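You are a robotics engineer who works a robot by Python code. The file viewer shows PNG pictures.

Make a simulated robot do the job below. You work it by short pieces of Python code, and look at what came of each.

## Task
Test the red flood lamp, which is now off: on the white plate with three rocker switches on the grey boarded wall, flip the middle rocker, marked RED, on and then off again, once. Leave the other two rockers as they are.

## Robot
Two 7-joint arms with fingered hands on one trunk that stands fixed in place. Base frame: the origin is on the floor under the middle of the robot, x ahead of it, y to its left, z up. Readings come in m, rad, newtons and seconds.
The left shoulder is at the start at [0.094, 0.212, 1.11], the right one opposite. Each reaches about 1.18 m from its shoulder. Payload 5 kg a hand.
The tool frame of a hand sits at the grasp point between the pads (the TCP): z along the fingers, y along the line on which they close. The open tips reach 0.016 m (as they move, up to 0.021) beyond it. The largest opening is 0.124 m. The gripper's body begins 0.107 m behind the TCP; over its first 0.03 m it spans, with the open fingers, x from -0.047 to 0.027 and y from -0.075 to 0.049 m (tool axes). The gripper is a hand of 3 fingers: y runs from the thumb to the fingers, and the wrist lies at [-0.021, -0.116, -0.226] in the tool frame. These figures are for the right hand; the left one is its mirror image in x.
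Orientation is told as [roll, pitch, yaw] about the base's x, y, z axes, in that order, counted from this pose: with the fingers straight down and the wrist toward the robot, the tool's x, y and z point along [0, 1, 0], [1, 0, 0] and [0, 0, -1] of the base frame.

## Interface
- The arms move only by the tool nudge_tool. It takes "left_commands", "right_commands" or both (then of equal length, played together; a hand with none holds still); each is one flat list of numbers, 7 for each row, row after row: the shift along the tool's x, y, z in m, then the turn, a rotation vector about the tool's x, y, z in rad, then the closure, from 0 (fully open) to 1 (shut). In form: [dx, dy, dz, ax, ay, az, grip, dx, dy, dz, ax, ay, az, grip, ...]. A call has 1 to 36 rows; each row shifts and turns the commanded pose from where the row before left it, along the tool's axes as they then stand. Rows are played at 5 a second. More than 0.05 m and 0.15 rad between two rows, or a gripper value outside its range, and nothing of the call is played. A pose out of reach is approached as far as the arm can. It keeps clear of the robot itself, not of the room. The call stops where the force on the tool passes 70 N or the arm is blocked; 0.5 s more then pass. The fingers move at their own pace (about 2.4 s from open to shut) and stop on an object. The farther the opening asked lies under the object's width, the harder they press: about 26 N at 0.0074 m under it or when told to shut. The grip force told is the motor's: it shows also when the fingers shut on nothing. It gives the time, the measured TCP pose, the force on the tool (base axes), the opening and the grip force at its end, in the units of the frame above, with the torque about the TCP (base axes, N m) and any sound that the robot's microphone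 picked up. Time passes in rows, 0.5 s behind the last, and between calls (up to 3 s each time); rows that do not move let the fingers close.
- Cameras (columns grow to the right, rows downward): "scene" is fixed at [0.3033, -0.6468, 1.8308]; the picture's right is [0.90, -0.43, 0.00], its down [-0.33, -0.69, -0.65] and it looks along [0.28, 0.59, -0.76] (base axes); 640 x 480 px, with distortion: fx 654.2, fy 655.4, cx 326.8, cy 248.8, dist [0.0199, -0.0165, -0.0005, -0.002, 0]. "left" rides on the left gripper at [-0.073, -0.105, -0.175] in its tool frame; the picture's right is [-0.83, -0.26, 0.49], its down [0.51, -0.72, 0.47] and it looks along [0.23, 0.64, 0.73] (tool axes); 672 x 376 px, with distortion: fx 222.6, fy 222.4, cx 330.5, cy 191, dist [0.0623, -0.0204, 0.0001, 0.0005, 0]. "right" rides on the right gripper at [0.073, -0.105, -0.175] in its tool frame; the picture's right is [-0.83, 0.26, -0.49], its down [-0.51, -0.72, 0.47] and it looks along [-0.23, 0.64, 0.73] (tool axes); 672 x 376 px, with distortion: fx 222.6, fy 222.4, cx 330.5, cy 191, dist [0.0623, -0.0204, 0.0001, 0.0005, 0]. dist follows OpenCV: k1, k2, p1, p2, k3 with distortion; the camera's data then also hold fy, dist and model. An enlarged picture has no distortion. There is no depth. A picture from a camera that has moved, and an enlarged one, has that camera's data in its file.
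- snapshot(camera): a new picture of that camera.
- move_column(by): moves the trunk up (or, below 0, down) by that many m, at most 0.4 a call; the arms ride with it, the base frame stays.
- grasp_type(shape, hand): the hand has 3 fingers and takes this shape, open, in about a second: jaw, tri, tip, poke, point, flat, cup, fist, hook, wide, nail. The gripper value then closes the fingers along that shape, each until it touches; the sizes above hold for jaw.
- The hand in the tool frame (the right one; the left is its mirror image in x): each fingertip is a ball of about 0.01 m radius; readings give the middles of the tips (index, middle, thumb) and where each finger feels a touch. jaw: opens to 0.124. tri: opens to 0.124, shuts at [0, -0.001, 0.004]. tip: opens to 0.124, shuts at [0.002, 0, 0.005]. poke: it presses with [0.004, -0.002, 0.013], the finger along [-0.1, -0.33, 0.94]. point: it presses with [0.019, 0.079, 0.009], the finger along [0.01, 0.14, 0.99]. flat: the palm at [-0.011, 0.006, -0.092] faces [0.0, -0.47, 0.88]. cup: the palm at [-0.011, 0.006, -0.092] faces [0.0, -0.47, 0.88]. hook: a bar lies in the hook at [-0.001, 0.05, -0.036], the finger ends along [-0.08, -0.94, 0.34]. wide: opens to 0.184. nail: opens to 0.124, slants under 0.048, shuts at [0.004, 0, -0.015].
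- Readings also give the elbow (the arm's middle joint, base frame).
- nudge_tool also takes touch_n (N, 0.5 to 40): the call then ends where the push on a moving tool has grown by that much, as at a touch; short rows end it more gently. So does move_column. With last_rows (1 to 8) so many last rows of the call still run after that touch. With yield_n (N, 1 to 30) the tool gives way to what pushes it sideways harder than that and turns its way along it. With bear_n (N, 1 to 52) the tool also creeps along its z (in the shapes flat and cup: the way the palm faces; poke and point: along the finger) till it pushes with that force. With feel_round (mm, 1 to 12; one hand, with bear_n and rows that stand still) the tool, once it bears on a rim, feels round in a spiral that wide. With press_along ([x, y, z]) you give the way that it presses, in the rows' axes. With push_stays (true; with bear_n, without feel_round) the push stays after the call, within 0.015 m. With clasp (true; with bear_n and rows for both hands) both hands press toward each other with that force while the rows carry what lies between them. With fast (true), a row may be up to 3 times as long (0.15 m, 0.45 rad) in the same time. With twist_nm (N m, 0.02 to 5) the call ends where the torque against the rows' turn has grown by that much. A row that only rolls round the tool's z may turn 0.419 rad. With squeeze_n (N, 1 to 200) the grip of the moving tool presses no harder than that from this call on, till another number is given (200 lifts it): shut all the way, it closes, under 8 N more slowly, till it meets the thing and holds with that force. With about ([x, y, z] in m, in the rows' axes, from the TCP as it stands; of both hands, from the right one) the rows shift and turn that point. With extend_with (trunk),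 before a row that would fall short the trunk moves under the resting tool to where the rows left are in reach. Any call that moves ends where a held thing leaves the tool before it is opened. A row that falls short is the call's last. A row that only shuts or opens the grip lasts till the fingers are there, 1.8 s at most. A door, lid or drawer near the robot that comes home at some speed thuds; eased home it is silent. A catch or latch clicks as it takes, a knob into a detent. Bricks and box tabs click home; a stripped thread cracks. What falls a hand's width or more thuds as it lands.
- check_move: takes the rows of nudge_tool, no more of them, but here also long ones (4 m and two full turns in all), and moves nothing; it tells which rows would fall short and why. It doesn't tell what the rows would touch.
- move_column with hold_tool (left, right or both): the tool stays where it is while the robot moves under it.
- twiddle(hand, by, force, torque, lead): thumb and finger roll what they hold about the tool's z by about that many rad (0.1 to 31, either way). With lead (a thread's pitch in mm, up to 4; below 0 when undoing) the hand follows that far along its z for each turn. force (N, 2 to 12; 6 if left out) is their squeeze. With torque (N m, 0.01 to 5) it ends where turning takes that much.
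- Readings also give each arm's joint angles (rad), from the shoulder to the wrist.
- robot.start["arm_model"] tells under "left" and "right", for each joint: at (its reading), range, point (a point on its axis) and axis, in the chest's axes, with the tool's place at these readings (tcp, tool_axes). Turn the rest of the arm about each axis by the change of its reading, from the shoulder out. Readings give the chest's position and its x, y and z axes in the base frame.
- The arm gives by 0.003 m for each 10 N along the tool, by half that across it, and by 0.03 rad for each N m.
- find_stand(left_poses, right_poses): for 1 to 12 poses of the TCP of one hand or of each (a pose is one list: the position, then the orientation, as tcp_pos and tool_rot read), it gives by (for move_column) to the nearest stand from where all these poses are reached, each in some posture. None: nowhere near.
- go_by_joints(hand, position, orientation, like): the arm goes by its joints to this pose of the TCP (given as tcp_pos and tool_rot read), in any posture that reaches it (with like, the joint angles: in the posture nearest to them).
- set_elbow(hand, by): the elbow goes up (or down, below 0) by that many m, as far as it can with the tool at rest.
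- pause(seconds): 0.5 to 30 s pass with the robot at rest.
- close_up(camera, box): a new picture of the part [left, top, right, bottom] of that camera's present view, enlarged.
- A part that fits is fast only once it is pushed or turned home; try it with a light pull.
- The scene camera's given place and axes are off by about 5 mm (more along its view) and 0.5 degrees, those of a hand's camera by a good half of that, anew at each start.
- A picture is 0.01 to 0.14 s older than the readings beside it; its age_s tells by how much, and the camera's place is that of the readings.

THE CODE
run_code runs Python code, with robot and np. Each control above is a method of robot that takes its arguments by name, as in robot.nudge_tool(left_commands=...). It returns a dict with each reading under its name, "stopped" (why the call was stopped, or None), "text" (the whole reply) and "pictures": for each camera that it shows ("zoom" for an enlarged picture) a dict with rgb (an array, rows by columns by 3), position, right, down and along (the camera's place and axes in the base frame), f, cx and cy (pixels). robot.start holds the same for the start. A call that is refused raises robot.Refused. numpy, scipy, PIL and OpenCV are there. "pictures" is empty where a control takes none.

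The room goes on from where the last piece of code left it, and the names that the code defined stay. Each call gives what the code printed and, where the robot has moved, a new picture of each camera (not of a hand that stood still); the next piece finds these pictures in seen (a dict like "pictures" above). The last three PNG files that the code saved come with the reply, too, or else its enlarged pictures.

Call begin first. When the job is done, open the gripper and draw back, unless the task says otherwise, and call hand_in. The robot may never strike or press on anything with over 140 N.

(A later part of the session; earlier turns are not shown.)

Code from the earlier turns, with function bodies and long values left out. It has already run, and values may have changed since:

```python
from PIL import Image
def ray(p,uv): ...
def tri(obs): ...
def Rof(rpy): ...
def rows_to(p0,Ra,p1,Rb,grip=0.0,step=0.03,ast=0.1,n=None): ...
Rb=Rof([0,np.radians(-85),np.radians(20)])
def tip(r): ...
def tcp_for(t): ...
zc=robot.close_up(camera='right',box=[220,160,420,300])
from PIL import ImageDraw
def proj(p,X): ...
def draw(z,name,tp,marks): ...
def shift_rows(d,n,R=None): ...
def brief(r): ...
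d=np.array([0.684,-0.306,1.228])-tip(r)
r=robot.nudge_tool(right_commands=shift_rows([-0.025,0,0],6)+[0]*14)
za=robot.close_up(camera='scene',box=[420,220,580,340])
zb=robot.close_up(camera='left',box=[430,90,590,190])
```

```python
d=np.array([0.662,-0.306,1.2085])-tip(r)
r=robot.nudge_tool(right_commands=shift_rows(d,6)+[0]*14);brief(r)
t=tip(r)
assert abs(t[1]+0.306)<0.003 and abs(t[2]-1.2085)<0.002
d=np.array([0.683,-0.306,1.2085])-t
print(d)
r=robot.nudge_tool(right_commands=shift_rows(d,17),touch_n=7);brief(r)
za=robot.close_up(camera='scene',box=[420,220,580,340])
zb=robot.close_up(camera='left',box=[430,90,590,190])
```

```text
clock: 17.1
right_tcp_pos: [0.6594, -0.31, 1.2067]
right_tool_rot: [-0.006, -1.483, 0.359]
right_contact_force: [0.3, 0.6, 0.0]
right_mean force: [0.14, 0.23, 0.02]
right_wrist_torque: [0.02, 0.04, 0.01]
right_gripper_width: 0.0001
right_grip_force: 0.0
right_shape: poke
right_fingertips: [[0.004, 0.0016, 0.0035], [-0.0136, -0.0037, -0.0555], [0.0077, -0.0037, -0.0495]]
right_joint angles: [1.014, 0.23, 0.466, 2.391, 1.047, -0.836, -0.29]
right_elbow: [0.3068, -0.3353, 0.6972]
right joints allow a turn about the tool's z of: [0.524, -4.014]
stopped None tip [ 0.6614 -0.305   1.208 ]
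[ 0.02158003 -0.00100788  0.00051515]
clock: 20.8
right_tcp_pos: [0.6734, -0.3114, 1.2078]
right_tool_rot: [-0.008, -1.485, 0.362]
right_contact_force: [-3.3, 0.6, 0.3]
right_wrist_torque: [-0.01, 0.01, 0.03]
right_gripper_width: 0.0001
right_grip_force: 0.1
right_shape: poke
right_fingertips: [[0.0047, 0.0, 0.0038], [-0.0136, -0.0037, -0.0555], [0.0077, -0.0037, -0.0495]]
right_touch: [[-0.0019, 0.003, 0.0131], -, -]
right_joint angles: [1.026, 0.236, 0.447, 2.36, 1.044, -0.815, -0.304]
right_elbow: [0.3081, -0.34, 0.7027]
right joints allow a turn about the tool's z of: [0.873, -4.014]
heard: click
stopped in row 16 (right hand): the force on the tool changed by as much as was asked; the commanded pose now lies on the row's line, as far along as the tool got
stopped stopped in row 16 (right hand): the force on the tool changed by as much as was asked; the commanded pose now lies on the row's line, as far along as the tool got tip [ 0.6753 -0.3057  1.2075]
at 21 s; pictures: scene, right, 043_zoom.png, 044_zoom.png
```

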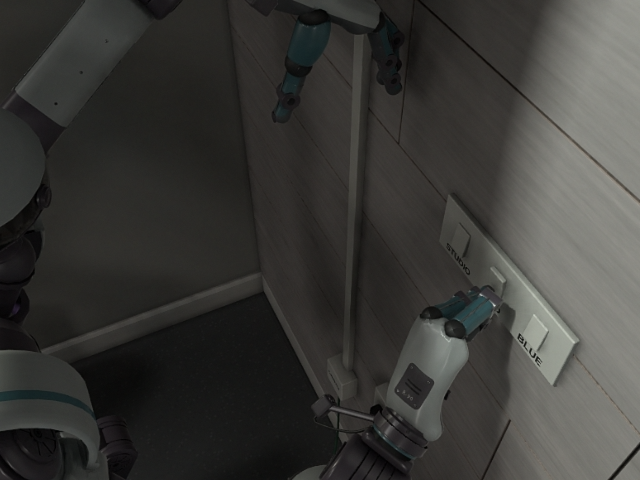

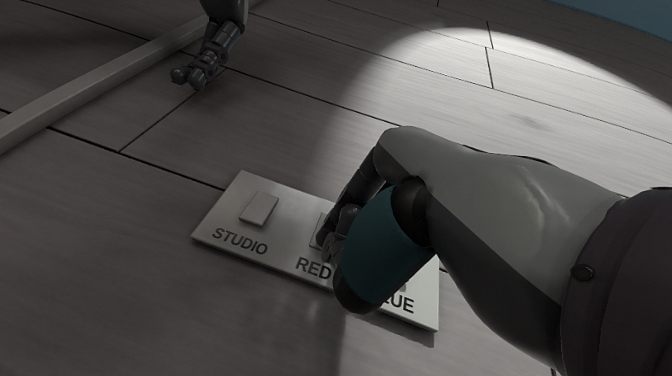

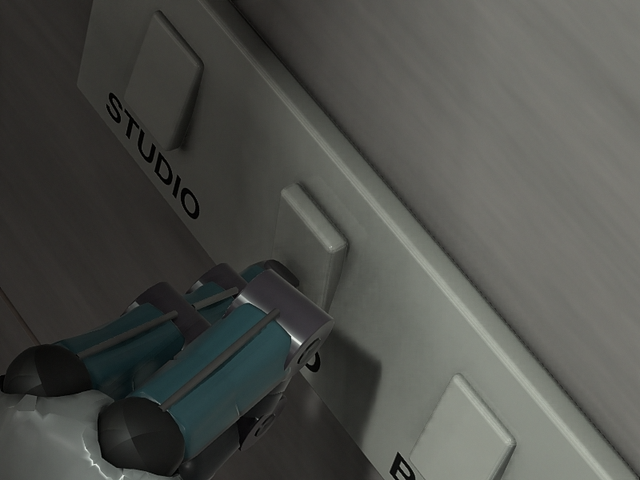

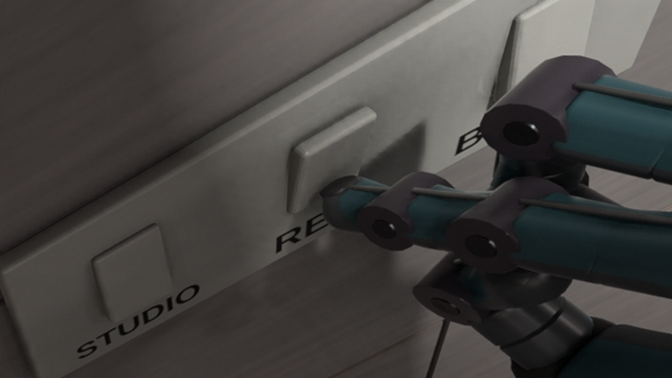

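```python
rows=shift_rows([-0.035,0,0],6)+shift_rows([-0.075,-0.15,0.06],9)+[0]*7
c=robot.check_move(right_commands=rows);print(c['text'])
r=robot.nudge_tool(right_commands=rows);brief(r)
assert r['stopped'] is None and r['right_tcp_pos'][0]<0.6
r=robot.grasp_type(shape='jaw',hand='right');print(r['text'])
za=robot.close_up(camera='scene',box=[420,180,600,400])
zb=robot.close_up(camera='left',box=[405,35,630,200])
```

```text
every row is in reach
right fingertips at the last pose, as now bent (base frame): [[0.567, -0.455, 1.266], [0.517, -0.493, 1.267], [0.516, -0.471, 1.267]]
clock: 24.4
right_tcp_pos: [0.5658, -0.4608, 1.2659]
right_tool_rot: [-0.01, -1.483, 0.362]
right_contact_force: [1.1, -0.4, 0.2]
right_wrist_torque: [-0.01, -0.03, -0.02]
right_gripper_width: 0.0001
right_grip_force: 0.1
right_shape: poke
right_fingertips: [[0.0052, 0.0024, 0.0033], [-0.0136, -0.0037, -0.0555], [0.0077, -0.0037, -0.0495]]
right_joint angles: [1.014, 0.496, 0.831, 2.307, 1.424, -0.965, -0.241]
right_elbow: [0.2778, -0.4614, 0.7421]
right joints allow a turn about the tool's z of: [0.873, -3.316]
stopped None tip [ 0.5673 -0.4547  1.268 ]
clock: 25.3
left_tcp_pos: [0.5983, -0.0655, 1.3561]
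left_tool_rot: [0.0, -0.001, 0.0]
left_contact_force: [-0.1, 0.2, 0.1]
left_wrist_torque: [-0.01, -0.01, 0.0]
left_gripper_width: 0.1236
left_grip_force: 0.0
left_shape: jaw
left_fingertips: [[-0.0087, 0.0703, 0.0041], [0.0169, 0.0709, 0.005], [0.0008, -0.0727, 0.0018]]
left_joint angles: [2.697, 0.33, -1.101, 1.703, -1.642, 2.009, -1.813]
left_elbow: [0.4901, 0.3368, 1.3532]
right_tcp_pos: [0.5657, -0.4608, 1.2658]
right_tool_rot: [-0.01, -1.483, 0.359]
right_contact_force: [0.3, -0.5, 0.1]
right_wrist_torque: [0.06, 0.0, 0.01]
right_gripper_width: 0.1151
right_grip_force: 0.0
right_shape: jaw
right_fingertips: [[0.008, 0.0645, 0.0058], [-0.0162, 0.068, 0.0048], [0.0008, -0.0683, 0.0024]]
right_joint angles: [1.014, 0.494, 0.831, 2.307, 1.422, -0.965, -0.241]
right_elbow: [0.2778, -0.4614, 0.7421]
trunk travel left (down, up): [-0.301, 0.263]
chest position: [0.078, 0.0005, 1.1236]
chest axes: [[0.8199, 0.0, -0.5725], [0.0, 1.0, 0.0], [0.5725, 0.0, 0.8199]]
at 26 s; pictures: scene, right, 049_zoom.png, 050_zoom.png
```

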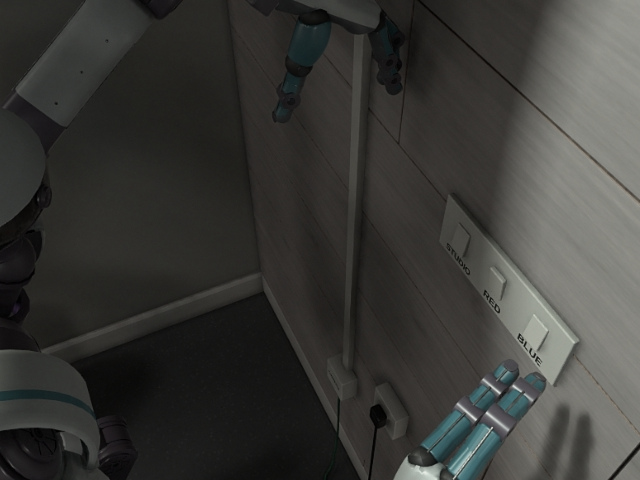

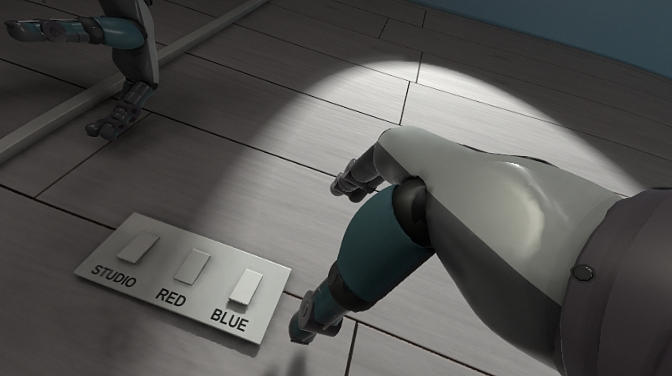

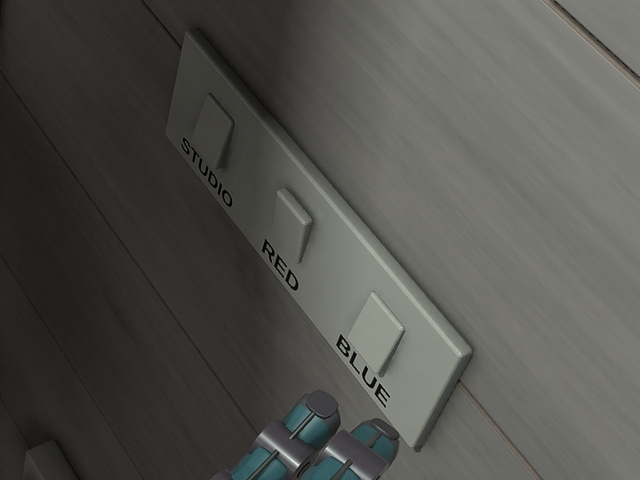

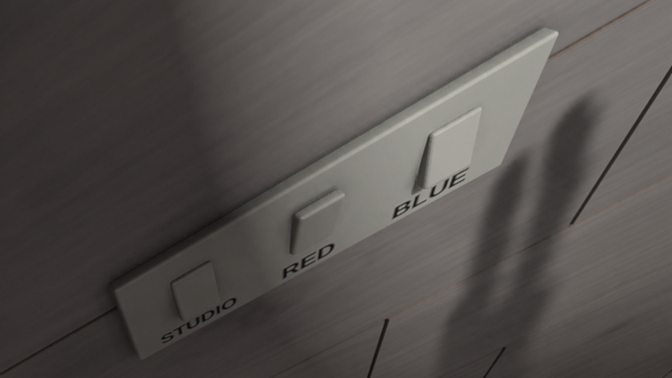

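Request:
hand_in()

```text
Handed in.
```

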